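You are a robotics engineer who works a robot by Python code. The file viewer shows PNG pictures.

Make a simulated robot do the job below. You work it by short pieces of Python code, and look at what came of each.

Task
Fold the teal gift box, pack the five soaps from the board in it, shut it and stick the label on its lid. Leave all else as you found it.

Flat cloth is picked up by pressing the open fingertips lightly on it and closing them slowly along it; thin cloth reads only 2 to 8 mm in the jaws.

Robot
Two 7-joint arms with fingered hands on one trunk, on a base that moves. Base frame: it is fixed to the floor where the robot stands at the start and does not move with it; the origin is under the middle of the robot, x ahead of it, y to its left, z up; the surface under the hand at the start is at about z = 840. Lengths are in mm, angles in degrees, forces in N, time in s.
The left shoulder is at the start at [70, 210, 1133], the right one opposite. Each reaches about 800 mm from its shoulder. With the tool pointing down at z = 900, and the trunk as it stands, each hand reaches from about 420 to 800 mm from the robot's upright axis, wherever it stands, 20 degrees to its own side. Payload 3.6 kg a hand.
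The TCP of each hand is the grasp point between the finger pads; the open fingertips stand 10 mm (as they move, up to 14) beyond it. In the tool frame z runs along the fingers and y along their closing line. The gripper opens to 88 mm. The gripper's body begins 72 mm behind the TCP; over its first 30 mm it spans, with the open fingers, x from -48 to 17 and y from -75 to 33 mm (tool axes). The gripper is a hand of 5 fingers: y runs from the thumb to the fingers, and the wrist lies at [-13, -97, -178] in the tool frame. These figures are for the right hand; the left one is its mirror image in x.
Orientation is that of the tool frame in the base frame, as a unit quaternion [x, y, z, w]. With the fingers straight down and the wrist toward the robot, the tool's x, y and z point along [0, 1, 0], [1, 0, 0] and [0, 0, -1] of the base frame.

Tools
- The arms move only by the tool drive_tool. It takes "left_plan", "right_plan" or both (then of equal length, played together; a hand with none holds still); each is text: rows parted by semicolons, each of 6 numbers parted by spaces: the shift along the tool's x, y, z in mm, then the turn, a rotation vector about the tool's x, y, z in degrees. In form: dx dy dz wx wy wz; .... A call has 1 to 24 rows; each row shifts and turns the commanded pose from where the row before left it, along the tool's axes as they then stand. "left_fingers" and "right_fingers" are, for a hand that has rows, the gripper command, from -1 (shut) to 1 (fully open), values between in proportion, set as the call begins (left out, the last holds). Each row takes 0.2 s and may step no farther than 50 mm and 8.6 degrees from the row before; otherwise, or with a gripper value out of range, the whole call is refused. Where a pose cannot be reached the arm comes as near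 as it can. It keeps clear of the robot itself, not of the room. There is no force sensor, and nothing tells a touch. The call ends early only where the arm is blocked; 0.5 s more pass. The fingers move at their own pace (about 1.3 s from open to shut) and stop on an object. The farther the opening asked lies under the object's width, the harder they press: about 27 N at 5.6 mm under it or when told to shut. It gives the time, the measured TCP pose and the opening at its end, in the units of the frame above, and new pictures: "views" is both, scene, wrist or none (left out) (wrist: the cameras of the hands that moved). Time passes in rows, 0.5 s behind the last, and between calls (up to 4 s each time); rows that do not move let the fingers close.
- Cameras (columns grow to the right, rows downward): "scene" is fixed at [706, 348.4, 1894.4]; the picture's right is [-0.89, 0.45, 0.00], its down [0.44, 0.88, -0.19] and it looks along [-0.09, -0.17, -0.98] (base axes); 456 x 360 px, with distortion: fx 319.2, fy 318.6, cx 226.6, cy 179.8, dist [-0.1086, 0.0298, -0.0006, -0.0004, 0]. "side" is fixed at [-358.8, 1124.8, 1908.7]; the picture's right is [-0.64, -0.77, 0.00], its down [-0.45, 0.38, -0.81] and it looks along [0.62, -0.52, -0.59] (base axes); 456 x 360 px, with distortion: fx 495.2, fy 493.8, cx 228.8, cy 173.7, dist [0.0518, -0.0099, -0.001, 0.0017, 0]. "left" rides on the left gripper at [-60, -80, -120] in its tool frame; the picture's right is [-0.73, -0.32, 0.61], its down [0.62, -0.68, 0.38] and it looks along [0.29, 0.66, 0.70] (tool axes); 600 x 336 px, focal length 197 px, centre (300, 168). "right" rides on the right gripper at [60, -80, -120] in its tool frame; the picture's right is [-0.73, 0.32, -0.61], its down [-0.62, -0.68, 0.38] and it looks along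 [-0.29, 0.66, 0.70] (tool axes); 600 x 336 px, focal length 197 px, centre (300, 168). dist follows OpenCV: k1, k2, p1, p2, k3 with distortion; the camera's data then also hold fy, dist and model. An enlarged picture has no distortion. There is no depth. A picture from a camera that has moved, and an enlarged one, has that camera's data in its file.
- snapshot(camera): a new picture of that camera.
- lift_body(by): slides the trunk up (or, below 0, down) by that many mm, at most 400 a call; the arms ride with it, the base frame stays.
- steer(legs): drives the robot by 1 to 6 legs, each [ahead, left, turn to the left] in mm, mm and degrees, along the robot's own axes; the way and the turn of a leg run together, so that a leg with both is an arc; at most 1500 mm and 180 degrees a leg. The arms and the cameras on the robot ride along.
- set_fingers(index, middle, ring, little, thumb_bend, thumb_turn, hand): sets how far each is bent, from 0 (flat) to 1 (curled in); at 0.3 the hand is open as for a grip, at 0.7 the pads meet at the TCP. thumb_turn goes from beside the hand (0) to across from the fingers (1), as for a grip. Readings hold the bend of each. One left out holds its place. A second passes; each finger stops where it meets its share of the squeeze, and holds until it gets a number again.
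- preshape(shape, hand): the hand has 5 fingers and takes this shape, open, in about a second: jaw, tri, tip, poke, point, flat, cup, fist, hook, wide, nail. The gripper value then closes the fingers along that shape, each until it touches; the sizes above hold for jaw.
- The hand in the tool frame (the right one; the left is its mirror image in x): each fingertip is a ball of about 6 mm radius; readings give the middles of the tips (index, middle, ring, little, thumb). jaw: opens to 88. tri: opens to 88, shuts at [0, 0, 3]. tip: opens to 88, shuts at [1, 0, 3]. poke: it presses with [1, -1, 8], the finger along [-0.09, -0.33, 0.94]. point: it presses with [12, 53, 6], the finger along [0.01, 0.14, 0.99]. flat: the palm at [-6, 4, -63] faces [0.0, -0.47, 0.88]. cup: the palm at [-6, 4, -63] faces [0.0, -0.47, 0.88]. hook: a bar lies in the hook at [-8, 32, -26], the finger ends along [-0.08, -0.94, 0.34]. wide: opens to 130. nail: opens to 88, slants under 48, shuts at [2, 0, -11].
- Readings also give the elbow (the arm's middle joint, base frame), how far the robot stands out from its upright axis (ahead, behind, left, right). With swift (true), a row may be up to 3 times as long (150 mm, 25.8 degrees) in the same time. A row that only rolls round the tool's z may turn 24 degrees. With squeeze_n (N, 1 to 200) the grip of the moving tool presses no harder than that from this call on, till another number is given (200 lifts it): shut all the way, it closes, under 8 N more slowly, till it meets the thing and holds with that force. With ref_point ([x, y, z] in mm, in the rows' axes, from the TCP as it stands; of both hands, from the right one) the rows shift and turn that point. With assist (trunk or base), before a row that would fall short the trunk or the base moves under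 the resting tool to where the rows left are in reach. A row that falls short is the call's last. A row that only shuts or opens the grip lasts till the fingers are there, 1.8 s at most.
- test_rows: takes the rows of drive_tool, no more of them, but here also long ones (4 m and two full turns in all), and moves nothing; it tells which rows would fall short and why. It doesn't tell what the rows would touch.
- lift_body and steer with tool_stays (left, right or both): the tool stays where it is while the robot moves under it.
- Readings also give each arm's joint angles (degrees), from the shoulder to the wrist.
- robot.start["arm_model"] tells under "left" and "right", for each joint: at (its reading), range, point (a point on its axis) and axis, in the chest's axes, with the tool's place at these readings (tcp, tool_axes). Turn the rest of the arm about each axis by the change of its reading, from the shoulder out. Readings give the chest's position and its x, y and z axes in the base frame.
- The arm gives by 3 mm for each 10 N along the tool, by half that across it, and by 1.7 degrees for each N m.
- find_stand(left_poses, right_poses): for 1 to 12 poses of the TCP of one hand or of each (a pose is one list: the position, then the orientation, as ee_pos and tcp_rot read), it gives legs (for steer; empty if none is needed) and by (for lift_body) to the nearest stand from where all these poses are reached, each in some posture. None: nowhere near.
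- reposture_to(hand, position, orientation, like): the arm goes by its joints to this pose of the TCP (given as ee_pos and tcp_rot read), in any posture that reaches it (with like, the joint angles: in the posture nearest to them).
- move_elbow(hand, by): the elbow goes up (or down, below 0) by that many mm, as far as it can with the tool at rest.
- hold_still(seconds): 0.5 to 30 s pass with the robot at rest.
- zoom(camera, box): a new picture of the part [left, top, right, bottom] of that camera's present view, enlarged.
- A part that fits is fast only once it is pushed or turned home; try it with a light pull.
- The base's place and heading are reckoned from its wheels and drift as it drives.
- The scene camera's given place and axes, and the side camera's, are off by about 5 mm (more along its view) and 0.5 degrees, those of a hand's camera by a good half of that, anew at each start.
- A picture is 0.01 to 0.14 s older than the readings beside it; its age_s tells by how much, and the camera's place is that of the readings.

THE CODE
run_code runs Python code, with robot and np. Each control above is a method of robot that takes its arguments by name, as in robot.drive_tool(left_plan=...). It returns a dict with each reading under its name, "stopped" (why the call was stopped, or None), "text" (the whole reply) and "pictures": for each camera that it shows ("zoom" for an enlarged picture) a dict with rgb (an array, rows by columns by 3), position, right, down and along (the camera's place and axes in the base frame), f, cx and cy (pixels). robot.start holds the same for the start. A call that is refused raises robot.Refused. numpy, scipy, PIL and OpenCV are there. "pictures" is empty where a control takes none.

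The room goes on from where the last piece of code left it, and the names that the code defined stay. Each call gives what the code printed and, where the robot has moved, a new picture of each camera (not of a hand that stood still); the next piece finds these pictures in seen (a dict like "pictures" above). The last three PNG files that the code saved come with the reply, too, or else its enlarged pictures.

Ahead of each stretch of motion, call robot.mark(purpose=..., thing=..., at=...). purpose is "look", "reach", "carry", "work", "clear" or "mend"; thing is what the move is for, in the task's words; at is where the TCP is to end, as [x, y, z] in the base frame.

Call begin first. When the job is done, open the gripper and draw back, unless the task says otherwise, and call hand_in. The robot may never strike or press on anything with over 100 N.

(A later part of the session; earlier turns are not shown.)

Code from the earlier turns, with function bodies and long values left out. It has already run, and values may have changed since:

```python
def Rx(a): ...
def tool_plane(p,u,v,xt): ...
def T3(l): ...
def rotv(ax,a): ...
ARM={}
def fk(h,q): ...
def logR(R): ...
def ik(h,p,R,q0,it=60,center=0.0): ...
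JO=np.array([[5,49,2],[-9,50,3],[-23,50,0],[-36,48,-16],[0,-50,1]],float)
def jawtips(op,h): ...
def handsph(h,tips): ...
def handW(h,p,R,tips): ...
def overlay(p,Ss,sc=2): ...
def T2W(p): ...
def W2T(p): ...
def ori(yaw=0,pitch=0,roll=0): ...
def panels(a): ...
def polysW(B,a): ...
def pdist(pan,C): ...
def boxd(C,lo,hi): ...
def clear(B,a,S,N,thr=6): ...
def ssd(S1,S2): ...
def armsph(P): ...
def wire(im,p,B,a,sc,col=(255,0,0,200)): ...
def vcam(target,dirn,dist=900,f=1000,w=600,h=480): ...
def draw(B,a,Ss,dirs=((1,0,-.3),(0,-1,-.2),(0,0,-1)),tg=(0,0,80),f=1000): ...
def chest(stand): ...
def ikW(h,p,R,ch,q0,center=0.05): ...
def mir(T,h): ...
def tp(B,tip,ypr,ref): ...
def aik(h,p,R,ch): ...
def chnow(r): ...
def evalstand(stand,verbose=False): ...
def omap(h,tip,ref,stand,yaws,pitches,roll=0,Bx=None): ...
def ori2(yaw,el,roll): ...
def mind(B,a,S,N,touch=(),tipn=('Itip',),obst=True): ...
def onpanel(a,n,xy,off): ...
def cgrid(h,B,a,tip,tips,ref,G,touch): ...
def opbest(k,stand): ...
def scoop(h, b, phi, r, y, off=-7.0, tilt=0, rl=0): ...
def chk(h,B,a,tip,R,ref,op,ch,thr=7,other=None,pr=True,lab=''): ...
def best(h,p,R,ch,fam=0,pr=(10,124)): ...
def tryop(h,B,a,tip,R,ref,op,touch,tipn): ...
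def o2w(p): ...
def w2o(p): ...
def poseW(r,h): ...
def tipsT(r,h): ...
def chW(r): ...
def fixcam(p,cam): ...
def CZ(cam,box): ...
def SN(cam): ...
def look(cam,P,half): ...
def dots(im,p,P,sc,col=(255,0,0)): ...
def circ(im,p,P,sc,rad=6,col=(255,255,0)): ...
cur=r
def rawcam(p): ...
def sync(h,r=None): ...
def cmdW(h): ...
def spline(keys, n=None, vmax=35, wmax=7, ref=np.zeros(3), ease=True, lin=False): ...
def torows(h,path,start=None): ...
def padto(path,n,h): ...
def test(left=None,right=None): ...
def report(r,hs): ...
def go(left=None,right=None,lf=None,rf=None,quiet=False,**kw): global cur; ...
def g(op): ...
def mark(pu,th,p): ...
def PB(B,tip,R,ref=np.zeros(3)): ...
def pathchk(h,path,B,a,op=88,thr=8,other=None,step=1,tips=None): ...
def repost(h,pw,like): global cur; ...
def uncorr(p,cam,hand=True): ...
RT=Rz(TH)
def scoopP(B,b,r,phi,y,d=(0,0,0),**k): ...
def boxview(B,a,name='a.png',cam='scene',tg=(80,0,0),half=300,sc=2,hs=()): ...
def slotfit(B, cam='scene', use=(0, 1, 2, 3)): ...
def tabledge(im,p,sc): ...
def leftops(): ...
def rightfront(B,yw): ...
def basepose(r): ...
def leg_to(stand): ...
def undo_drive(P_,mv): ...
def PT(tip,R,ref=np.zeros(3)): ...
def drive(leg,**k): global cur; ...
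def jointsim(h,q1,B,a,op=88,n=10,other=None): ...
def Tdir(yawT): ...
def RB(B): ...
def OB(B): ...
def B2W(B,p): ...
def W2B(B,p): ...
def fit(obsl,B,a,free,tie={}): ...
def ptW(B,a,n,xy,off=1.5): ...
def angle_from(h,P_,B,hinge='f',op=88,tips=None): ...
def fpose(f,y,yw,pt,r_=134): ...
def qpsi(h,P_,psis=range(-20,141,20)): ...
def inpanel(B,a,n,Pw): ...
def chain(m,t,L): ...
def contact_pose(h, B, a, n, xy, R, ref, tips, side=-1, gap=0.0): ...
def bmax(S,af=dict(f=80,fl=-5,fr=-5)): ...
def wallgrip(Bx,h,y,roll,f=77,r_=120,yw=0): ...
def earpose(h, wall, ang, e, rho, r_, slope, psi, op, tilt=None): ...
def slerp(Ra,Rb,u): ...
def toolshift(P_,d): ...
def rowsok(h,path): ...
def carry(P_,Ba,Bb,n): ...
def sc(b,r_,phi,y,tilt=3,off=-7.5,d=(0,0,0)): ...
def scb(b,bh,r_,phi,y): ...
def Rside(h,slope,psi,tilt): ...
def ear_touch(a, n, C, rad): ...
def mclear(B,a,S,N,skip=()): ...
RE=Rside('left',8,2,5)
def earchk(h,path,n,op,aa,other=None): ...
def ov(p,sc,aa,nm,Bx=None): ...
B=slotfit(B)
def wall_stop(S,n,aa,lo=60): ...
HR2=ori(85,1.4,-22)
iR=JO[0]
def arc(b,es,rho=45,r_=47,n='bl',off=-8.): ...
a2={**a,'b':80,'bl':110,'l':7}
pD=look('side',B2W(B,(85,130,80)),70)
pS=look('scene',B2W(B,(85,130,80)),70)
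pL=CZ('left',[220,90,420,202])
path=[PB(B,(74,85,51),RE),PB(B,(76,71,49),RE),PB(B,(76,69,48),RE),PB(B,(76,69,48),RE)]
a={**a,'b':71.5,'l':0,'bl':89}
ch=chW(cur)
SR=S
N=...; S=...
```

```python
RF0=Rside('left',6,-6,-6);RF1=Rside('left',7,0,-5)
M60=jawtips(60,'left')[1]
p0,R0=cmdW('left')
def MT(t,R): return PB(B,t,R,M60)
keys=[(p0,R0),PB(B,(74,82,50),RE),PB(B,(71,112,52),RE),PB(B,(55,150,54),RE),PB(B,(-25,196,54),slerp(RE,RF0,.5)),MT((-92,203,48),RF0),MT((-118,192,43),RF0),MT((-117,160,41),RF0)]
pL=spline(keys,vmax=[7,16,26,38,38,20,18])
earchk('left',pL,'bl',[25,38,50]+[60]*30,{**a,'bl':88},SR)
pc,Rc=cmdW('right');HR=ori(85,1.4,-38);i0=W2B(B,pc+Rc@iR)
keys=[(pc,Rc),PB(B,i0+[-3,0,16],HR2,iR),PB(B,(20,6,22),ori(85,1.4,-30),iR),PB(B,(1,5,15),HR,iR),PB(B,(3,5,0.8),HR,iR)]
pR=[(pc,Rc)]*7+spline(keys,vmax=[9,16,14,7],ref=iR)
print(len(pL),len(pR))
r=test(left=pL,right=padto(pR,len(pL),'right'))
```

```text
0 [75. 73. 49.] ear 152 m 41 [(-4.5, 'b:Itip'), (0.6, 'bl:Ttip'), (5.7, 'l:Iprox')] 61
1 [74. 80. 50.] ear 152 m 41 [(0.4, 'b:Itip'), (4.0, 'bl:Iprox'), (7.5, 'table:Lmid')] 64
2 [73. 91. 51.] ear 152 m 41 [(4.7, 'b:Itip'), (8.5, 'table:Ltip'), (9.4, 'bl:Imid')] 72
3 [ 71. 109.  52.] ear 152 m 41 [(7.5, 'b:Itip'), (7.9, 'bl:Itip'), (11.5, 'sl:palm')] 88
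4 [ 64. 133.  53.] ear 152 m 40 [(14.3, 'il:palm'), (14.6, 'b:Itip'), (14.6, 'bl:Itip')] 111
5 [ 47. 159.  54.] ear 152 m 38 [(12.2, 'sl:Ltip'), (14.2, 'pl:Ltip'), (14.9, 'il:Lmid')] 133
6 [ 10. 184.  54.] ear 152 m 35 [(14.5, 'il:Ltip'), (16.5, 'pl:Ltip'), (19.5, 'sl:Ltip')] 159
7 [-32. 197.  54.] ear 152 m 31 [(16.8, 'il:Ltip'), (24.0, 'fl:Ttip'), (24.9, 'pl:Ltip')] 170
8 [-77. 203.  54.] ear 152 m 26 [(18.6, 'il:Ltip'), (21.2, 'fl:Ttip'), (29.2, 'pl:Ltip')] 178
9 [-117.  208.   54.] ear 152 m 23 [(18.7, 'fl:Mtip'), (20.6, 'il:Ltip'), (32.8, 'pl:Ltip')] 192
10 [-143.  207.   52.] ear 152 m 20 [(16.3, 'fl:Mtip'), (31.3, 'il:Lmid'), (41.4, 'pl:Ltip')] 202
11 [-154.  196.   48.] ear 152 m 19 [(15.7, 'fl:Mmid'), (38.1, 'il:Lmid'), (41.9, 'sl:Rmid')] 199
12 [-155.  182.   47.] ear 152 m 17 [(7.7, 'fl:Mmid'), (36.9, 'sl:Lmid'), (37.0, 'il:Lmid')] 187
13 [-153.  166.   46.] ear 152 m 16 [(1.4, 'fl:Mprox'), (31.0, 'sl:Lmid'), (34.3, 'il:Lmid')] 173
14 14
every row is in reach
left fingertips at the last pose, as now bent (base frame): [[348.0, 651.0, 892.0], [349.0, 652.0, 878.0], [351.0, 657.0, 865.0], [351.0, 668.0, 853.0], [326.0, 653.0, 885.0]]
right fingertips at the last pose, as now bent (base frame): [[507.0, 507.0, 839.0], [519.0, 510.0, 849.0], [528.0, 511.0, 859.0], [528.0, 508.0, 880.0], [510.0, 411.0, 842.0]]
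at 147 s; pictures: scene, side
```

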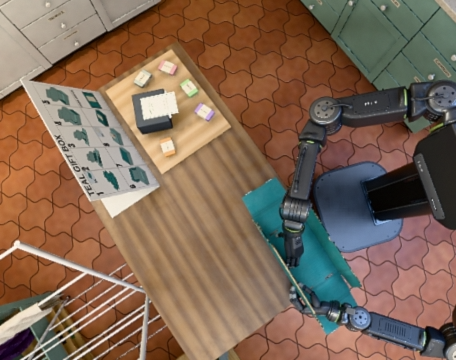

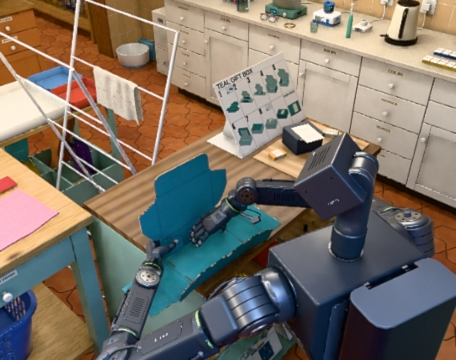

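```python
M64=jawtips(64,'left')[1]
def MT(t,R): return PB(B,t,R,M64)
RF0=Rside('left',6,0,-6)
keys=[(p0,R0),PB(B,(74,82,50),RE),PB(B,(71,112,52),RE),PB(B,(55,150,54),RE),PB(B,(-25,196,54),slerp(RE,RF0,.5)),MT((-92,203,48),RF0),MT((-119,192,43),RF0),MT((-119,163,41),RF0)]
pL=spline(keys,vmax=[6,16,26,38,38,20,16])
r=test(left=pL,right=padto(pR,len(pL),'right'))
assert 'every row' in r['text']
mark('reach','front-left ear of the gift box',pL[-1][0])
go(left=pL,right=pR,lf=g(64))
print(W2B(B,tipsT(cur,'left')),W2B(B,tipsT(cur,'right')))
B=slotfit(B)
boxview(B,a,'a.png','scene',(-10,100,30),150)
boxview(B,a,'b.png','side',(0,100,50),150)
```

```text
every row is in reach
left fingertips at the last pose, as now bent (base frame): [[343.0, 651.0, 892.0], [344.0, 652.0, 877.0], [345.0, 656.0, 865.0], [347.0, 668.0, 853.0], [322.0, 650.0, 885.0]]
right fingertips at the last pose, as now bent (base frame): [[507.0, 507.0, 839.0], [519.0, 510.0, 849.0], [528.0, 511.0, 859.0], [528.0, 508.0, 880.0], [510.0, 411.0, 842.0]]
left T [-52.6  63.3  46. ] err(T) [ 1.2 -2.5 -0.3] rot [ 0.2 -0.1  0.1] open 63.7 bend [0.41, 0.41, 0.41, 0.43, 0.42, 0.99] q [-51.  25.  20. 131. 130. -34. -19.]
right T [  90.6 -152.1    7.8] err(T) [-3.2 -0.4  3.5] rot [ 0.4 -0.4 -0.3] open 86.0 bend [0.3, 0.31, 0.3, 0.3, 0.25, 0.98] q [ 59.  28. -77. 104.  52. -41. -38.]
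[[-119.4  158.3   54.1]
 [-117.6  161.1   39.3]
 [-116.   166.1   26.8]
 [-115.7  176.7   16.4]
 [-194.9  160.5   41.2]] [[  1.9   4.    6.6]
 [ 12.7   2.8  13.6]
 [ 21.3   4.7  23.6]
 [ 20.4  -0.1  44.5]
 [ -4.3 -96.    6.2]]
fit [  94.9 -107.5   -3.1] {} res [0.1 0.1 0.1 0.1]
at 153 s; pictures: scene, right, left, side, a.png, b.png
```

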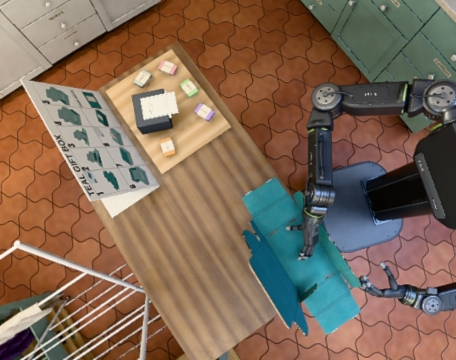

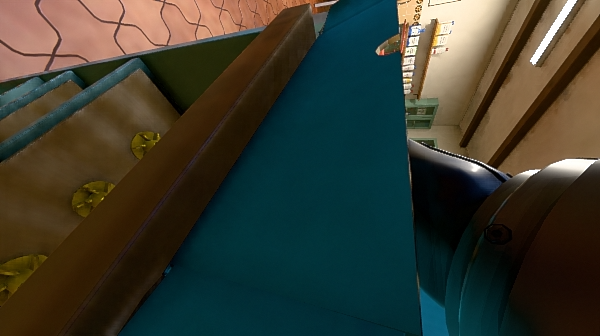

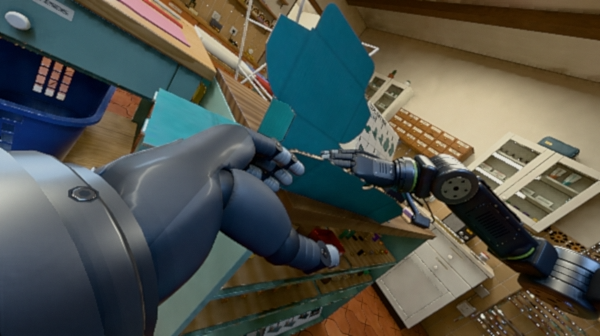

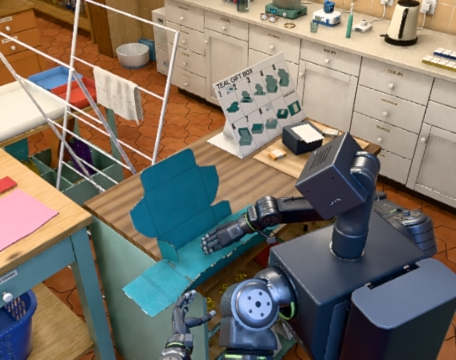

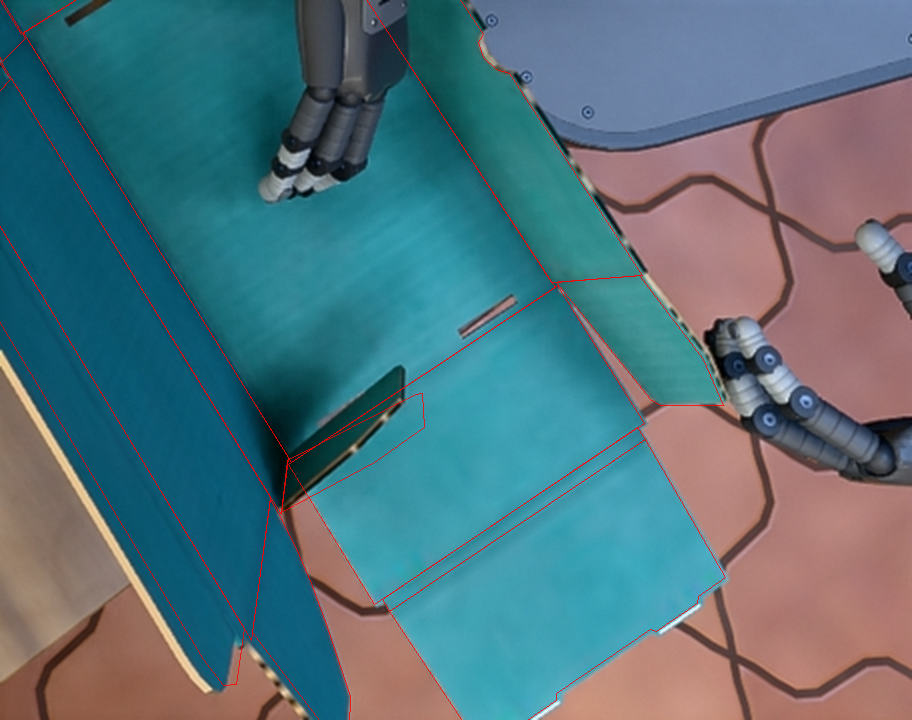

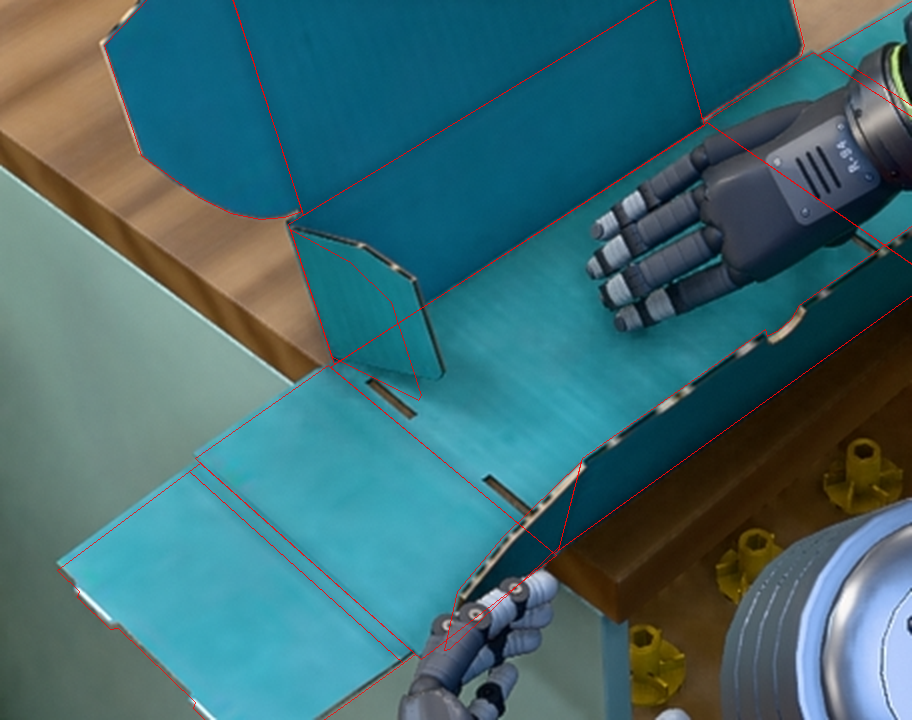

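```python
a={**a,'bl':100,'l':-1}
SR,NR=handW('right',*poseW(cur,'right'),np.array(cur['right_fingertips']));print(wall_stop(SR,'f',a))
pts=arc(86,[25,45,70,90,110],n='fl',rho=47,r_=40,off=-7.5);print(np.round(pts))
p0,R0=cmdW('left')
keys=[(p0,R0),MT((-98,161,41),RF0)]+[MT(t,RF1) for t in pts]
path=spline(keys,vmax=14,ref=M64)
earchk('left',path,'fl',64,{**a,'f':86,'fl':-30},SR)
r=test(left=path)
assert 'every row' in r['text']
mark('work','front-left ear of the gift box',path[-1][0])
go(left=path)
print(W2B(B,tipsT(cur,'left')))
boxview(B,{**a,'f':84,'fl':110},'a.png','scene',(-40,100,30),110)
boxview(B,{**a,'f':84,'fl':110},'b.png','side',(-40,100,40),110)
```

```text
(np.float64(83.0), np.int64(77), array([ -75., -103.,   83.]))
[[-64. 157.  42.]
 [-49. 150.  43.]
 [-35. 134.  44.]
 [-30. 119.  45.]
 [-30. 102.  45.]]
0 [-146.  164.   46.] ear -10 m 15 [(0.6, 'fl:Mmid'), (26.3, 'sl:Lmid'), (29.4, 'il:Lmid')] 170
1 [-133.  163.   46.] ear 1 m 16 [(0.2, 'fl:Mmid'), (16.3, 'sl:Lmid'), (18.8, 'pl:Lmid')] 162
2 [-118.  161.   47.] ear 14 m 17 [(0.9, 'fl:Mmid'), (11.3, 'sl:Ltip'), (12.2, 'pl:Lmid')] 153
3 [-103.  159.   48.] ear 28 m 18 [(0.0, 'fl:Mmid'), (11.9, 'sl:Ltip'), (12.7, 'pl:Lmid')] 145
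4 [-89. 152.  49.] ear 44 m 19 [(0.6, 'fl:Mtip'), (12.1, 'il:palm'), (12.6, 'sl:Ltip')] 135
5 [-77. 141.  50.] ear 63 m 20 [(0.3, 'fl:Itip'), (11.5, 'il:palm'), (12.8, 'sl:Ltip')] 121
6 [-70. 129.  51.] ear 81 m 20 [(0.2, 'fl:Itip'), (11.3, 'il:palm'), (12.6, 'sl:Ltip')] 107
7 [-68. 116.  51.] ear 98 m 20 [(0.6, 'fl:Itip'), (10.8, 'il:palm'), (10.8, 'pl:palm')] 94
8 [-69. 104.  51.] ear 112 m 19 [(0.4, 'fl:Itip'), (10.1, 'sl:palm'), (11.0, 'pl:palm')] 83
every row is in reach
left fingertips at the last pose, as now bent (base frame): [[467.0, 600.0, 899.0], [468.0, 603.0, 884.0], [470.0, 607.0, 872.0], [468.0, 620.0, 861.0], [391.0, 595.0, 887.0]]
left T [33.6 -2.  50.5] err(T) [ 1.8 -1.9 -0.1] rot [ 0.1 -0.3  0.4] open 64.5 bend [0.4, 0.4, 0.41, 0.43, 0.42, 0.99] q [-28.  44.  -1. 126. 121. -11.  -3.]
[[ -29.8   97.9   58. ]
 [ -28.6   99.8   44.2]
 [ -26.8  106.1   30.8]
 [ -26.7  116.9   20.6]
 [-105.5   99.8   46.2]]
at 156 s; pictures: scene, left, side, a.png, b.png
```

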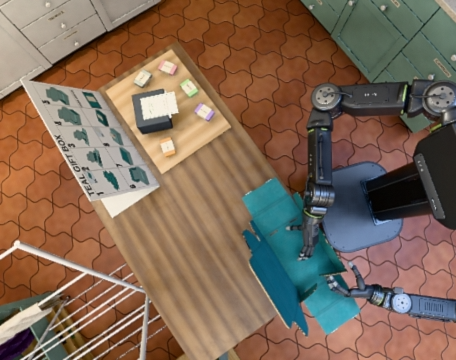

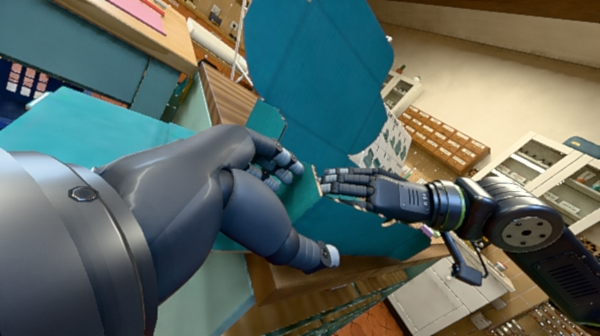

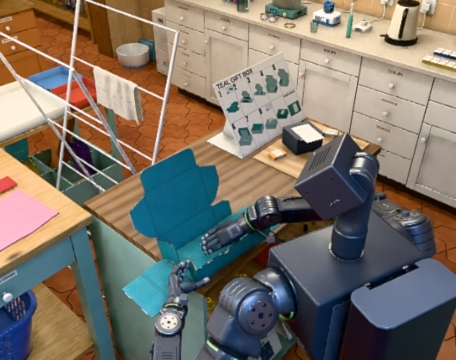

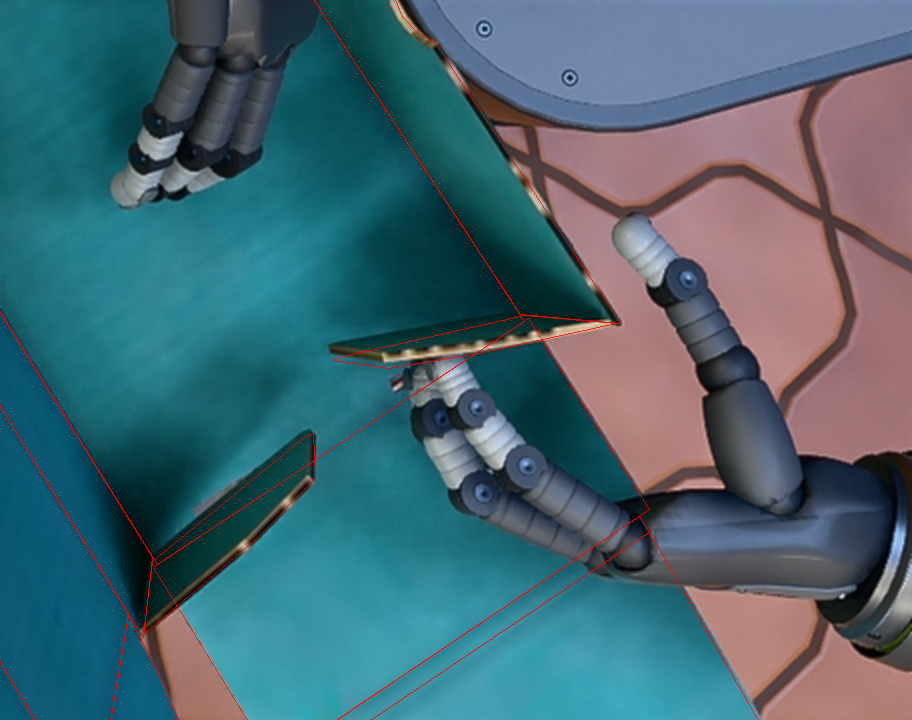

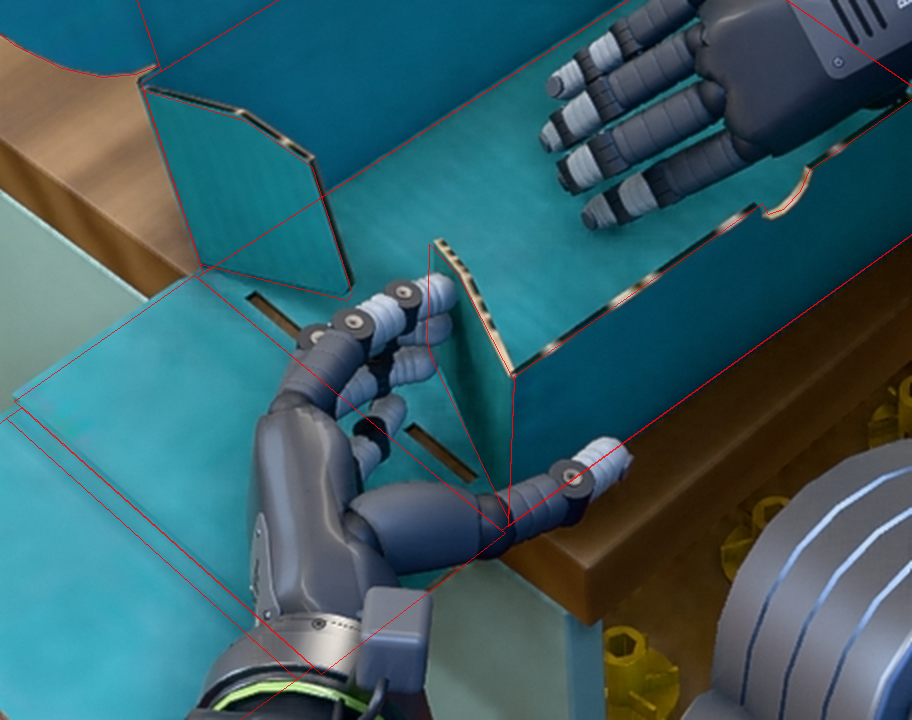

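```python
RF2=Rside('left',7,3,-5)
path=[PB(B,(-71,86,50),RF1),PB(B,(-74,73,49),RF2),PB(B,(-74,71,48),RF2),PB(B,(-74,71,48),RF2)]
go(left=path,lf=g(16))
print(W2B(B,tipsT(cur,'left')))
boxview(B,{**a,'f':83,'fl':162},'a.png','scene',(-60,80,40),80)
boxview(B,{**a,'f':83,'fl':162},'b.png','side',(-60,80,40),80)
```

```text
left T [ 26.4 -34.5  47.3] err(T) [ 1.5 -1.9 -0.7] rot [-0.2  0.  -0.3] open 28.4 bend [0.52, 0.6, 0.58, 0.57, 0.61, 1.0] q [-23.  47. -13. 128. 118.   2.  -1.]
[[-46.8  67.1  54.2]
 [-53.6  68.1  39.6]
 [-50.5  73.3  25.4]
 [-48.5  84.7  14.1]
 [-85.3  67.6  47. ]]
at 158 s; pictures: scene, left, side, a.png, b.png
```

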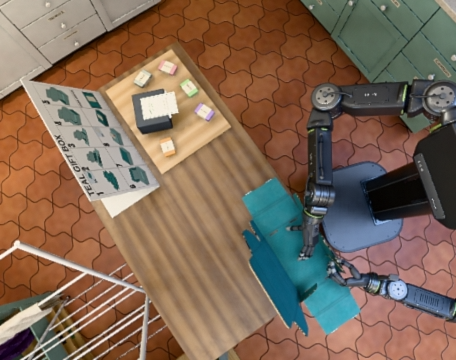

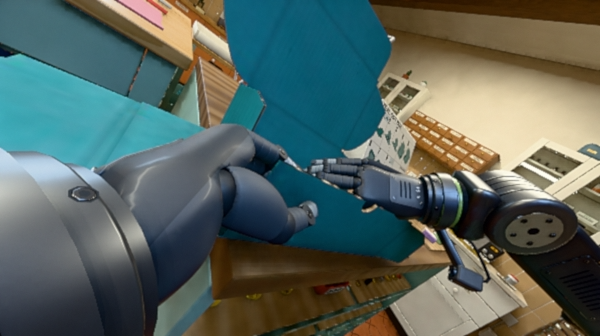

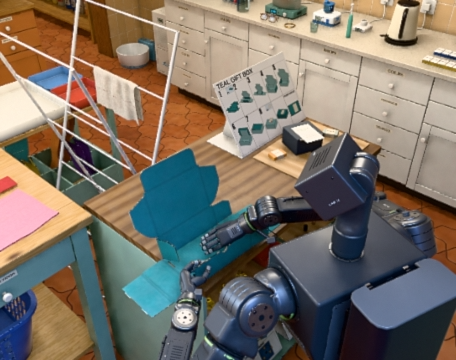

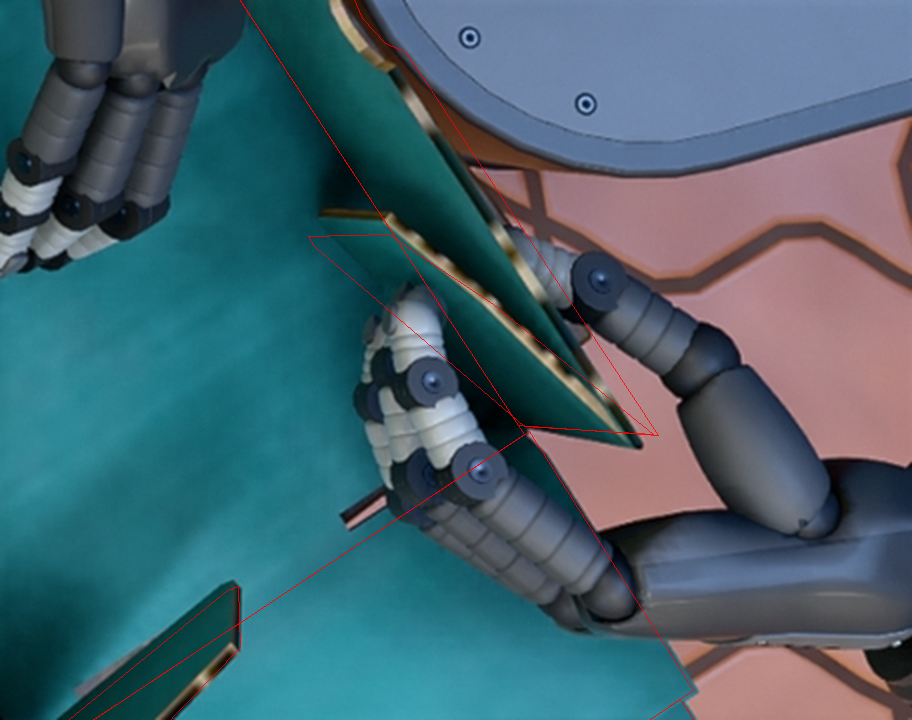

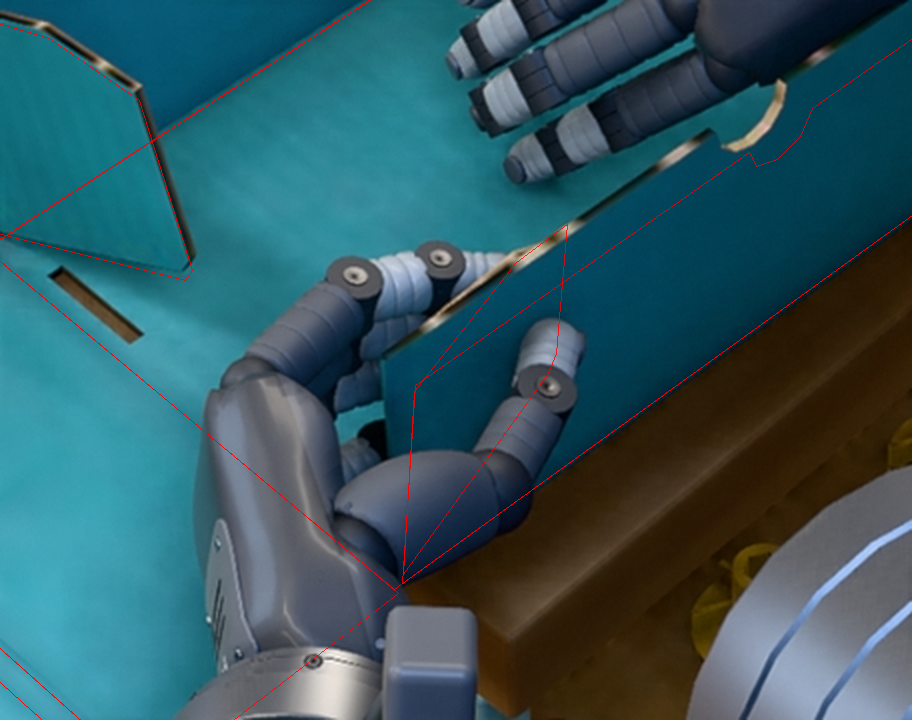

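```python
r=robot.snapshot(camera='scene');print(r.keys())
pS=look('scene',B2W(B,(-60,80,40)),80)
ov(pS,2,{**a,'f':89,'fl':167},'a.png')
print(r['text'][:900])
```

```text
dict_keys(['stopped', 'text', 'taken', 'pictures'])
taken
at 158 s; pictures: a.png
```

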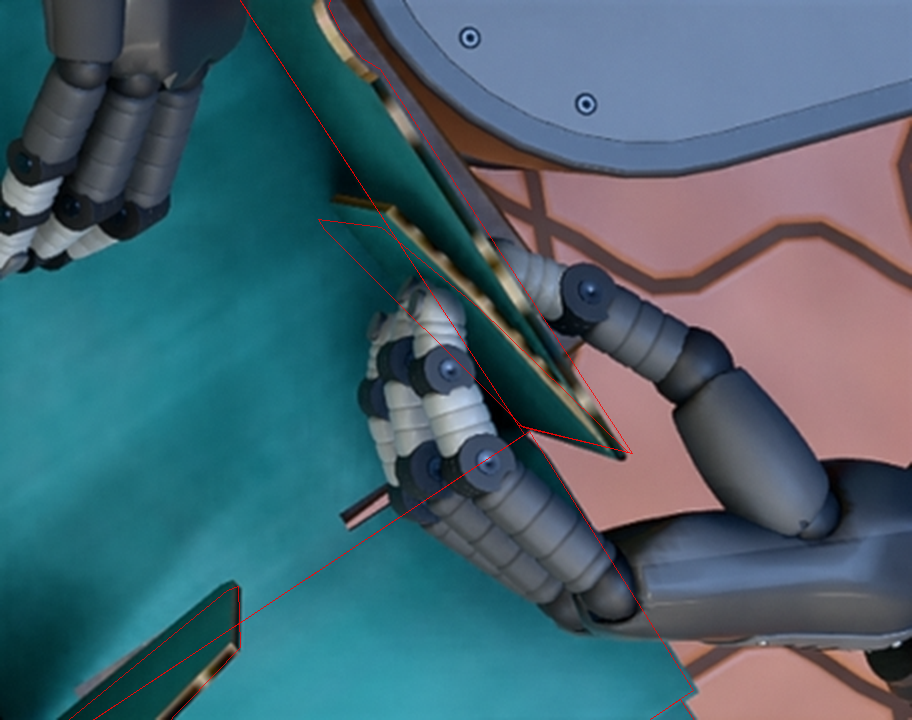

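```python
a={**a,'fl':100,'bl':100,'f':75,'b':71.5,'sl':-2}
ch=chW(cur)
def fpt(s,pi,d,X,h='l',off=-7.5):
    sg=1 if h=='l' else -1
    return onpanel({'s'+h:s,'p'+h:pi/2,'i'+h:pi/2},'i'+h,(X,sg*(191.5+d)),off)
def tpt(s,r_,X,h='l',off=-8.):
    sg=1 if h=='l' else -1
    return onpanel({'s'+h:s},'s'+h,(X,sg*(113.5+r_)),off)
ST=[(-6,0),(15,12),(35,22),(58,44),(75,50),(93,60),(94,90),(94,135),(92,176)]
for s,pi in ST:
    f=fpt(s,pi,40,0);t=tpt(s,45,0);v=f-t
    print(s,pi,f.round(),t.round(),round(np.linalg.norm(v)),'pitch',round(np.degrees(np.arctan2(v[2],-v[1]))))
    M=np.zeros((5,7),int);ref=jawtips(66,'left')[1]
    for i,yaw in enumerate((-30,-45,-60,-75,-90)):
        for j,pt in enumerate((0,15,30,45,60,75,90)):
            M[i,j]=best('left',*PB(B,f,ori(yaw,pt,0),ref),ch,pr=(0,130))[0]
    print(M)
```

```text
-6 0 [  0. 230. -18.] [  0. 157. -11.] 73 pitch -174
[[ 13  12  17  25  32  24   9]
 [ 19  20  25  34  30  16   1]
 [ 27  30  35  30  18   6  -8]
 [ 35  36  27  17   6  -7 -25]
 [ 28  24  14   3  -9 -27 -99]]
15 12 [  0. 228.  34.] [  0. 159.   5.] 74 pitch 158
[[  9   7   9  16  26  24  15]
 [ 16  15  18  25  35  22  10]
 [ 23  25  30  32  22  12   0]
 [ 32  30  28  18  10   0 -11]
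 [ 26  22  14   5  -4 -15 -28]]
35 22 [  0. 205.  77.] [  0. 155.  21.] 75 pitch 132
[[  6   2   2   8  17  26  18]
 [ 12  10  12  17  26  28  16]
 [ 20  20  23  29  28  18   7]
 [ 28  31  29  22  15   6  -2]
 [ 27  22  16   9   2  -6 -15]]
58 44 [  0. 152. 109.] [  0. 144.  35.] 74 pitch 96
[[ 5 -1 -2  1  9 20 19]
 [10  5  5  9 17 27 23]
 [17 15 16 20 27 26 16]
 [25 25 28 30 23 16  7]
 [27 27 23 16 10  3 -4]]
75 50 [  0. 114. 114.] [  0. 133.  43.] 74 pitch 75
[[ 6 -1 -3  0  8 19 23]
 [10  4  3  6 14 25 22]
 [16 13 13 17 24 31 19]
 [24 23 25 29 28 20 10]
 [25 30 26 20 15  8  0]]
93 60 [  0.  74. 103.] [  0. 119.  47.] 72 pitch 51
[[ 8  0 -1  1 10 22 26]
 [11  5  3  7 15 26 21]
 [17 12 12 16 24 34 22]
 [24 22 24 28 34 24 13]
 [30 33 32 26 19 11  2]]
94 90 [ 0. 64. 82.] [  0. 118.  47.] 65 pitch 33
[[ 9  2  0  5 14 26 25]
 [12  6  5 10 18 30 21]
 [17 13 14 18 27 32 20]
 [25 23 25 30 32 22 11]
 [32 34 34 27 19 10  0]]
94 135 [ 0. 71. 50.] [  0. 118.  47.] 48 pitch 4
[[ 9  4  3  9 19 32 19]
 [13  8  8 14 24 28 20]
 [18 15 17 23 32 29 15]
 [25 25 28 34 30 18  7]
 [34 36 33 26 17  7 -4]]
92 176 [ 0. 96. 34.] [  0. 120.  47.] 27 pitch -29
[[ 9  4  5 11 22 30 16]
 [12  9 10 17 27 28 18]
 [18 17 19 26 36 25 11]
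 [26 27 31 36 25 14  2]
 [34 36 30 22 13  2 -9]]
at 158 s; pictures: none, as the robot has not moved
```

```python
from scipy.optimize import brentq
def stage(h,s,pi,d,X,yaw,op,pitch=None):
    k=h[0];sg=1 if k=='l' else -1
    T=jawtips(op,h);f=fpt(s,pi,d,X,k)
    def thumb(pt):
        R=ori(yaw,pt,0);return f+R@(T[4]-T[0])
    F,_=panels({'s'+k:s})['s'+k]
    def gap(pt): return ((thumb(pt)-F[1])@F[0])[2]+8
    if pitch is None:
        ps=np.arange(-20,112,2.);gs=np.array([gap(p) for p in ps]);i=np.where(gs>0)[0]
        pitch=brentq(gap,ps[i[0]-1],ps[i[0]]) if len(i) and i[0]>0 else ps[gs.argmax()]
    L=(thumb(pitch)-F[1])@F[0]
    return f,ori(yaw,pitch,0),T[0],pitch,(round(L[0]),round(sg*L[1]-113.5),round(-L[2]-8,1))
def chainsim(h,path,ops,aa,other=None,pr=True):
    k=h[0];ch=chW(cur);s0,p0_=aa.get('s'+k,0),2*aa.get('p'+k,0)
    E=lambda t:np.where(t<10,t*t/2,50+.225*(t*t-100)+5.5*(t-10))
    sg=1 if k=='l' else -1
    Sg,Pg=np.meshgrid(np.arange(-6,99,1.),np.arange(0,181,2.),indexing='ij');cost=E(np.abs(Sg))+2*E(Pg/2)
    for i,(p,R) in enumerate(path):
        o=ops[i] if np.ndim(ops) else ops
        S,N=handW(h,p,R,jawtips(o,h));C=W2B(B,S[:,:3]);m=np.abs(C[:,0])<75.5+S[:,3]*.7
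        U=np.c_[sg*C[m,1]-113.5,C[m,2]-1.5];rr=S[m,3]+1.5
        a1=np.radians(Sg);a2=a1+np.radians(Pg/2);a3=a1+np.radians(Pg)
        A=np.zeros(Sg.shape+(2,));Bq=A+72*np.stack([np.cos(a1),np.sin(a1)],-1);Cq=Bq+6*np.stack([np.cos(a2),np.sin(a2)],-1);D=Cq+70*np.stack([np.cos(a3),np.sin(a3)],-1)
        ok=np.ones(Sg.shape,bool);dm=np.full(Sg.shape+(len(U),),99.)
        for P1,P2 in((A,Bq),(Bq,Cq),(Cq,D)):
            V=P2-P1;W_=U[None,None]-P1[:,:,None];t=np.clip((W_*V[:,:,None]).sum(-1)/(V*V).sum(-1)[...,None],0,1)
            dm=np.minimum(dm,np.linalg.norm(W_-t[...,None]*V[:,:,None],axis=-1)-rr)
        ok=(dm>-.3).all(-1) if len(U) else ok
        # stay in the connected free region nearest to the last state, at or beyond the hand
        from scipy.ndimage import label
        lab,nl=label(ok)
        dist=np.where(ok,np.hypot(Sg-s0-4,(Pg-p0_-4)/2),1e9);j=np.unravel_index(dist.argmin(),dist.shape)
        near=(lab==lab[j])&(np.hypot(Sg-s0,(Pg-p0_)/2)<dist[j]+14)
        j=np.unravel_index(np.where(near,cost,1e9).argmin(),cost.shape);s0,p0_=Sg[j],Pg[j]
        a_={**aa,'s'+k:s0,'p'+k:p0_/2,'i'+k:p0_/2};mm,q,el,ps=best(h,p,R,ch,pr=(0,130))
        if pr:print(i,W2B(B,p).round(),'s',s0,'pi',p0_,'m',round(mm),mclear(B,a_,S,N)[:4],'' if other is None else round(ssd(S,other)))
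ST=[(-8,0,-35,74),(15,12,-35,74),(35,24,-40,76),(58,44,-45,82),(76,54,-55,None),(93,62,-65,None),(94,80,-78,None)]
K=[]
for s,pi,yaw,pt in ST:
    f,R,ref,pt,th=stage('left',s,pi,40,-12,yaw,62,pt);K.append(PB(B,f,R,ref));print(s,pi,yaw,round(pt),f.round(),th,round(best('left',*K[-1],ch,pr=(0,130))[0]))
I62=jawtips(62,'left')[0]
pa=spline(K,vmax=24,ref=I62);chainsim('left',[K[0]]+pa,62,a,SR)
```

```text
-8 0 -35 74 [-12. 229. -22.] (-26, 144, np.float64(67.1)) 23
15 12 -35 74 [-12. 228.  34.] (-26, 116, np.float64(62.7)) 27
35 24 -40 76 [-12. 204.  78.] (-23, 89, np.float64(48.7)) 30
58 44 -45 82 [-12. 152. 109.] (-16, 56, np.float64(15.5)) 28
76 54 -55 72 [-12. 110. 113.] (-22, 45, np.float64(-0.0)) 28
93 62 -65 50 [-12.  73. 102.] (-28, 45, np.float64(-0.0)) 23
94 80 -78 44 [-12.  65.  89.] (-18, 37, np.float64(0.0)) 32
0 [-19. 240. -57.] s 2.0 pi 2.0 m 23 [(1.1, 'il:Mprox'), (38.5, 'pl:Imid'), (43.7, 'sl:Itip'), (110.7, 'base:Itip')] 214
1 [-19. 240. -39.] s 7.0 pi 6.0 m 24 [(0.1, 'il:Mprox'), (33.8, 'pl:Itip'), (39.0, 'sl:Itip'), (108.3, 'base:Itip')] 211
2 [-19. 240. -19.] s 12.0 pi 12.0 m 26 [(1.2, 'il:Mprox'), (31.6, 'pl:Itip'), (37.2, 'sl:Itip'), (108.4, 'base:Itip')] 208
3 [-19. 239.   0.] s 18.0 pi 14.0 m 27 [(1.2, 'il:Mprox'), (33.6, 'pl:Itip'), (39.4, 'sl:Itip'), (111.3, 'base:Itip')] 206
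4 [-19. 231.  21.] s 28.0 pi 10.0 m 28 [(-0.1, 'il:Imid'), (34.3, 'pl:Itip'), (40.2, 'sl:Itip'), (112.1, 'base:Itip')] 199
5 [-17. 217.  40.] s 37.0 pi 14.0 m 29 [(-0.3, 'il:Imid'), (32.7, 'pl:Itip'), (38.7, 'sl:Itip'), (100.1, 'fl:Itip')] 188
6 [-16. 200.  55.] s 46.0 pi 20.0 m 30 [(-0.1, 'il:Itip'), (31.8, 'pl:Itip'), (37.8, 'sl:Itip'), (83.3, 'base:Ttip')] 175
7 [-14. 176.  69.] s 56.0 pi 28.0 m 30 [(0.0, 'il:Itip'), (29.1, 'sl:Ttip'), (30.5, 'pl:Ttip'), (63.7, 'base:Ttip')] 157
8 [-14. 154.  74.] s 67.0 pi 30.0 m 29 [(-0.2, 'il:Itip'), (17.7, 'sl:Ttip'), (25.7, 'pl:Ttip'), (48.0, 'base:Ttip')] 134
9 [-15. 135.  77.] s 68.0 pi 56.0 m 30 [(-0.2, 'il:Itip'), (1.7, 'sl:Ttip'), (14.3, 'pl:Tmid'), (31.4, 'fl:Ttip')] 118
10 [-16. 121.  79.] s 79.0 pi 52.0 m 28 [(-0.2, 'sl:Ttip'), (0.3, 'il:Itip'), (15.4, 'pl:Tmid'), (20.9, 'fl:Ttip')] 107
11 [-17. 111.  79.] s 89.0 pi 44.0 m 25 [(-0.1, 'il:Itip'), (1.7, 'sl:Ttip'), (15.0, 'fl:Ttip'), (18.2, 'pl:Tmid')] 96
12 [-18. 104.  78.] s 91.0 pi 54.0 m 23 [(0.1, 'sl:Ttip'), (0.7, 'il:Itip'), (11.6, 'fl:Ttip'), (15.5, 'pl:Tmid')] 85
13 [-18. 100.  77.] s 93.0 pi 60.0 m 22 [(-0.0, 'sl:Ttip'), (0.7, 'il:Itip'), (9.7, 'fl:Ttip'), (14.5, 'pl:Tmid')] 77
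14 [-18.  97.  74.] s 94.0 pi 66.0 m 24 [(-0.2, 'sl:Ttip'), (0.9, 'il:Itip'), (9.0, 'fl:Ttip'), (14.7, 'pl:Tmid')] 71
15 [-15.  95.  70.] s 95.0 pi 72.0 m 28 [(0.1, 'sl:Ttip'), (0.7, 'il:Itip'), (9.3, 'fl:Ttip'), (17.0, 'pl:Tmid')] 65
16 [-13.  94.  66.] s 95.0 pi 80.0 m 32 [(0.1, 'sl:Ttip'), (1.0, 'il:Itip'), (10.3, 'fl:Ttip'), (18.2, 'pl:Tmid')] 61
at 158 s; pictures: none, as the robot has not moved
```

```python
p0,R0=cmdW('left');R0b=RB(B).T@R0;RS=ori(-35,74,0)
print(np.degrees(np.linalg.norm(logR(R0b.T@RS))),np.degrees(logR(R0b.T@RS)))
keys=[(p0,R0),PB(B,(-72,84,50),R0b),PB(B,(-70,116,53),R0b),PB(B,(-92,158,56),slerp(R0b,RS,.08)),PB(B,(-142,200,25),slerp(R0b,RS,.42)),PB(B,(-132,232,-48),slerp(R0b,RS,.78)),PB(B,(-70,238,-44),RS,I62),PB(B,(-16,229,-36),RS,I62)]
pT=spline(keys,vmax=[6,16,26,36,36,34,28],wmax=7.8)
pathchk('left',pT,B,{**a,'fl':100},op=[28,42,55]+[62]*30,thr=12,other=SR)
r=test(left=pT+pa[::2])
```

```text
87.8937155911256 [-29.6  45.9  68.9]
0 [-73.  73.  48.] m 16 12.0 ['base:Ltip 7', 'f:Tbase -4', 'fl:Rprox -9', 'sl:palm 5', 'table:Ltip 10'] 64
1 [-73.  77.  49.] m 16 12.0 ['base:Ltip 8', 'f:Tbase -1', 'fl:Iprox -8', 'sl:palm 6', 'table:Ltip 11'] 64
2 [-72.  83.  50.] m 16 12.0 ['base:Ltip 10', 'f:Tbase 4', 'fl:Imid -8', 'sl:palm 7'] 67
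3 [-71.  92.  51.] m 17 12.0 ['base:Ltip 11', 'f:Tmid 7', 'fl:Imid -8', 'sl:palm 9'] 75
4 [-70. 107.  52.] m 17 12.0 ['f:Ttip 10', 'fl:Itip -3', 'sl:palm 10', 'pl:palm 11', 'il:palm 12'] 88
5 [-71. 124.  54.] m 17 12.0 [] 105
6 [-83. 147.  56.] m 16 12.0 [] 131
7 [-97. 163.  56.] m 14 16.0 [] 152
8 [-112.  175.   51.] m 13 16.0 [] 169
9 [-128.  185.   43.] m 13 24.0 [] 185
10 [-139.  194.   33.] m 15 32.0 [] 199
11 [-142.  202.   22.] m 17 40.0 [] 207
12 [-141.  210.    7.] m 20 48.0 [] 214
13 [-139.  217.  -12.] m 22 48.0 [] 220
14 [-136.  224.  -30.] m 24 52.0 [] 227
15 [-133.  231.  -46.] m 22 48.0 [] 234
16 [-123.  239.  -59.] m 21 48.0 [] 240
17 [-102.  246.  -72.] m 18 44.0 [] 242
18 [-81. 249. -78.] m 17 40.0 [] 238
19 [-62. 248. -78.] m 18 36.0 ['il:Mprox 10'] 232
20 [-42. 245. -76.] m 19 32.0 ['il:Mprox 8'] 225
21 [-23. 240. -70.] m 21 28.0 ['il:Mprox 3'] 217
every row is in reach
left fingertips at the last pose, as now bent (base frame): [[483.0, 583.0, 920.0], [496.0, 590.0, 917.0], [510.0, 594.0, 924.0], [518.0, 607.0, 929.0], [481.0, 599.0, 907.0]]
at 158 s; pictures: scene, side
```

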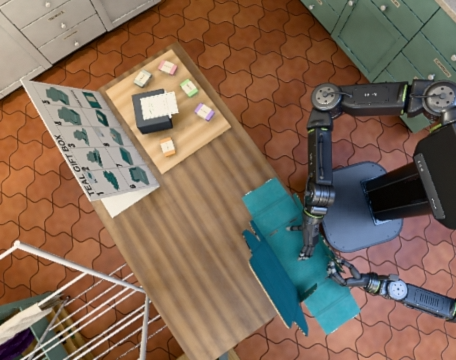

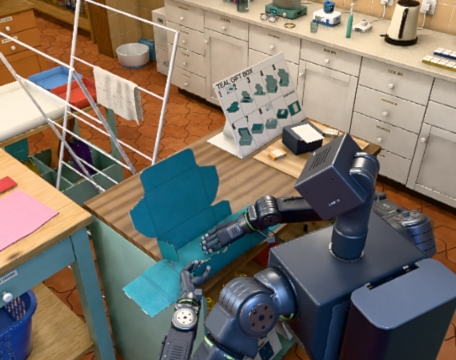

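```python
keys[-2]=PB(B,(-70,238,-48),RS,I62);keys[-1]=PB(B,(-14,229,-42),RS,I62)
pT=spline(keys,vmax=[7,17,28,38,38,36,30],wmax=8)
mark('reach','left side wall of the gift box',pT[-1][0])
go(left=pT,lf=g(62))
print(W2B(B,tipsT(cur,'left')))
B=slotfit(B,use=(2,3,1,0))
boxview(B,a,'a.png','scene',(-10,130,30),150)
boxview(B,a,'b.png','side',(0,130,30),150)
```

```text
left T [ 88.1 131.  -75.2] err(T) [ 1.3 -2.4  1. ] rot [ 0.1 -0.1 -0.3] open 65.1 bend [0.42, 0.42, 0.42, 0.43, 0.4, 0.99] q [ -17.    4.   31.   85.  137.  -63. -123.]
[[ -11.8  225.1  -40.2]
 [  -3.6  236.4  -41.2]
 [   1.9  251.1  -40.2]
 [  -0.2  267.   -34.2]
 [ -25.6  242.2 -112.7]]
fit [  94.9 -107.6   -3.1] {} res [0.1 0.3 0.2 0.2]
at 163 s; pictures: scene, left, side, a.png, b.png
```

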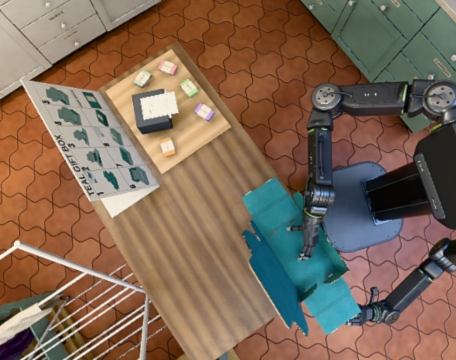

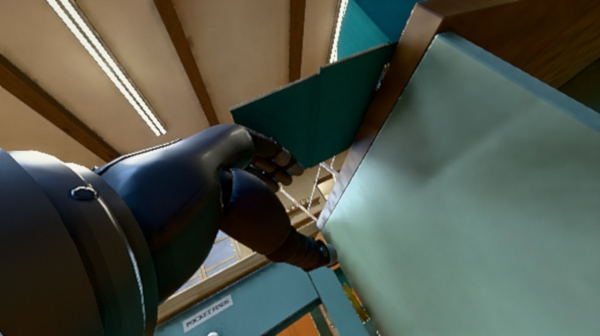

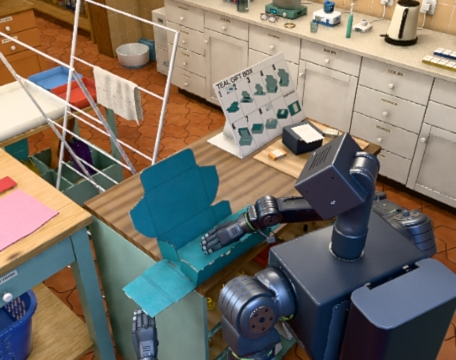

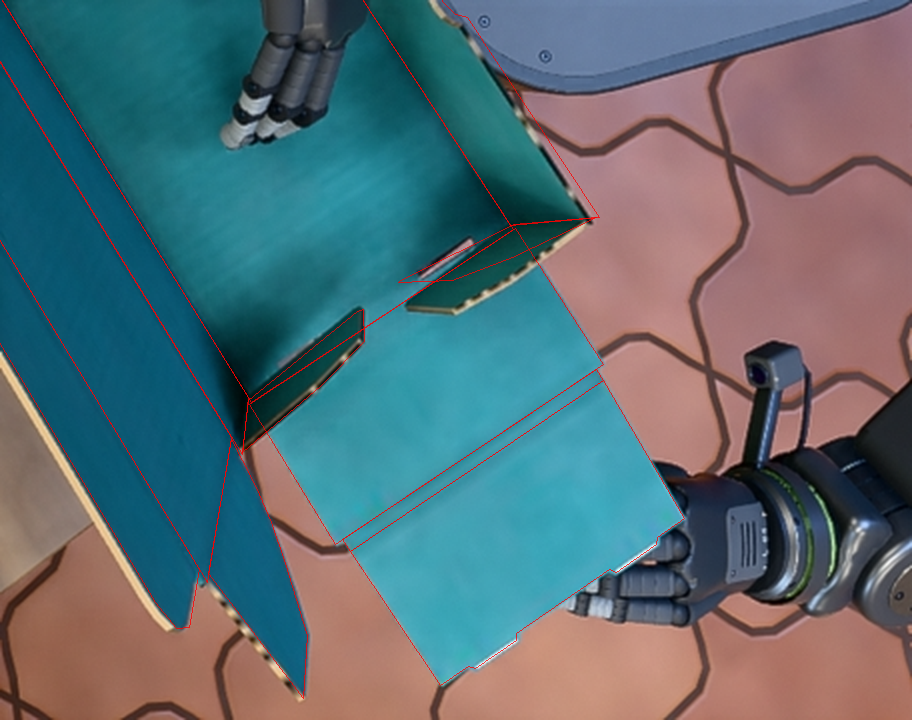

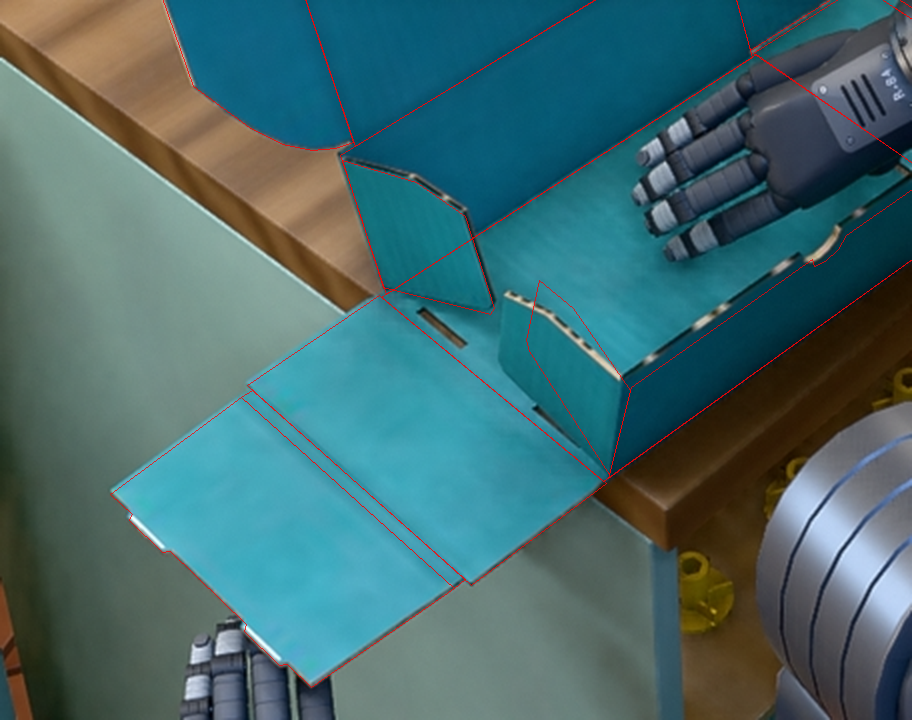

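```python
a={**a,'fl':88,'f':79}
OFFL=RT@np.array([-1.5,2.0,0])
def ofs(K,o): return [(p+o,R) for p,R in K]
ST=[(15,10,-35,74),(35,22,-40,76),(58,42,-45,82),(76,54,-55,None),(92,64,-66,None),(93,84,-78,None)]
K=[]
for s,pi,yaw,pt in ST:
    f,R,ref,pt,th=stage('left',s,pi,40,-12,yaw,63,pt);K.append(PB(B,f,R,ref))
pa=spline([cmdW('left')]+ofs(K,OFFL),vmax=[24,22,20,18,16,12],wmax=5.5,ref=I62);print(len(pa))
r=test(left=pa);assert 'every row' in r['text']
mark('work','left side wall of the gift box',pa[-1][0])
go(left=pa)
print(W2B(B,tipsT(cur,'left')))
a2={**a,'sl':93,'pl':42,'il':42}
boxview(B,a2,'a.png','scene',(-10,90,50),120)
boxview(B,a2,'b.png','side',(0,100,50),120)
ov(SN('right'),2,a2,'c.png')
```

```text
18
every row is in reach
left fingertips at the last pose, as now bent (base frame): [[488.0, 570.0, 927.0], [502.0, 573.0, 927.0], [514.0, 580.0, 930.0], [524.0, 590.0, 940.0], [477.0, 622.0, 875.0]]
left T [ 88.1 -11.3  64.8] err(T) [ 2.5 -0.7  1.6] rot [-0.2 -0.4  0.2] open 65.4 bend [0.41, 0.4, 0.42, 0.43, 0.39, 0.99] q [  0.  51.  -7. 112. 119. -43. -68.]
[[-12.3  65.6  89.1]
 [  4.2  68.4  89.8]
 [ 16.3  75.3  90.4]
 [ 26.4  84.2 101.1]
 [-16.  120.8  36.1]]
at 169 s; pictures: scene, right, left, side, a.png, b.png, c.png
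```

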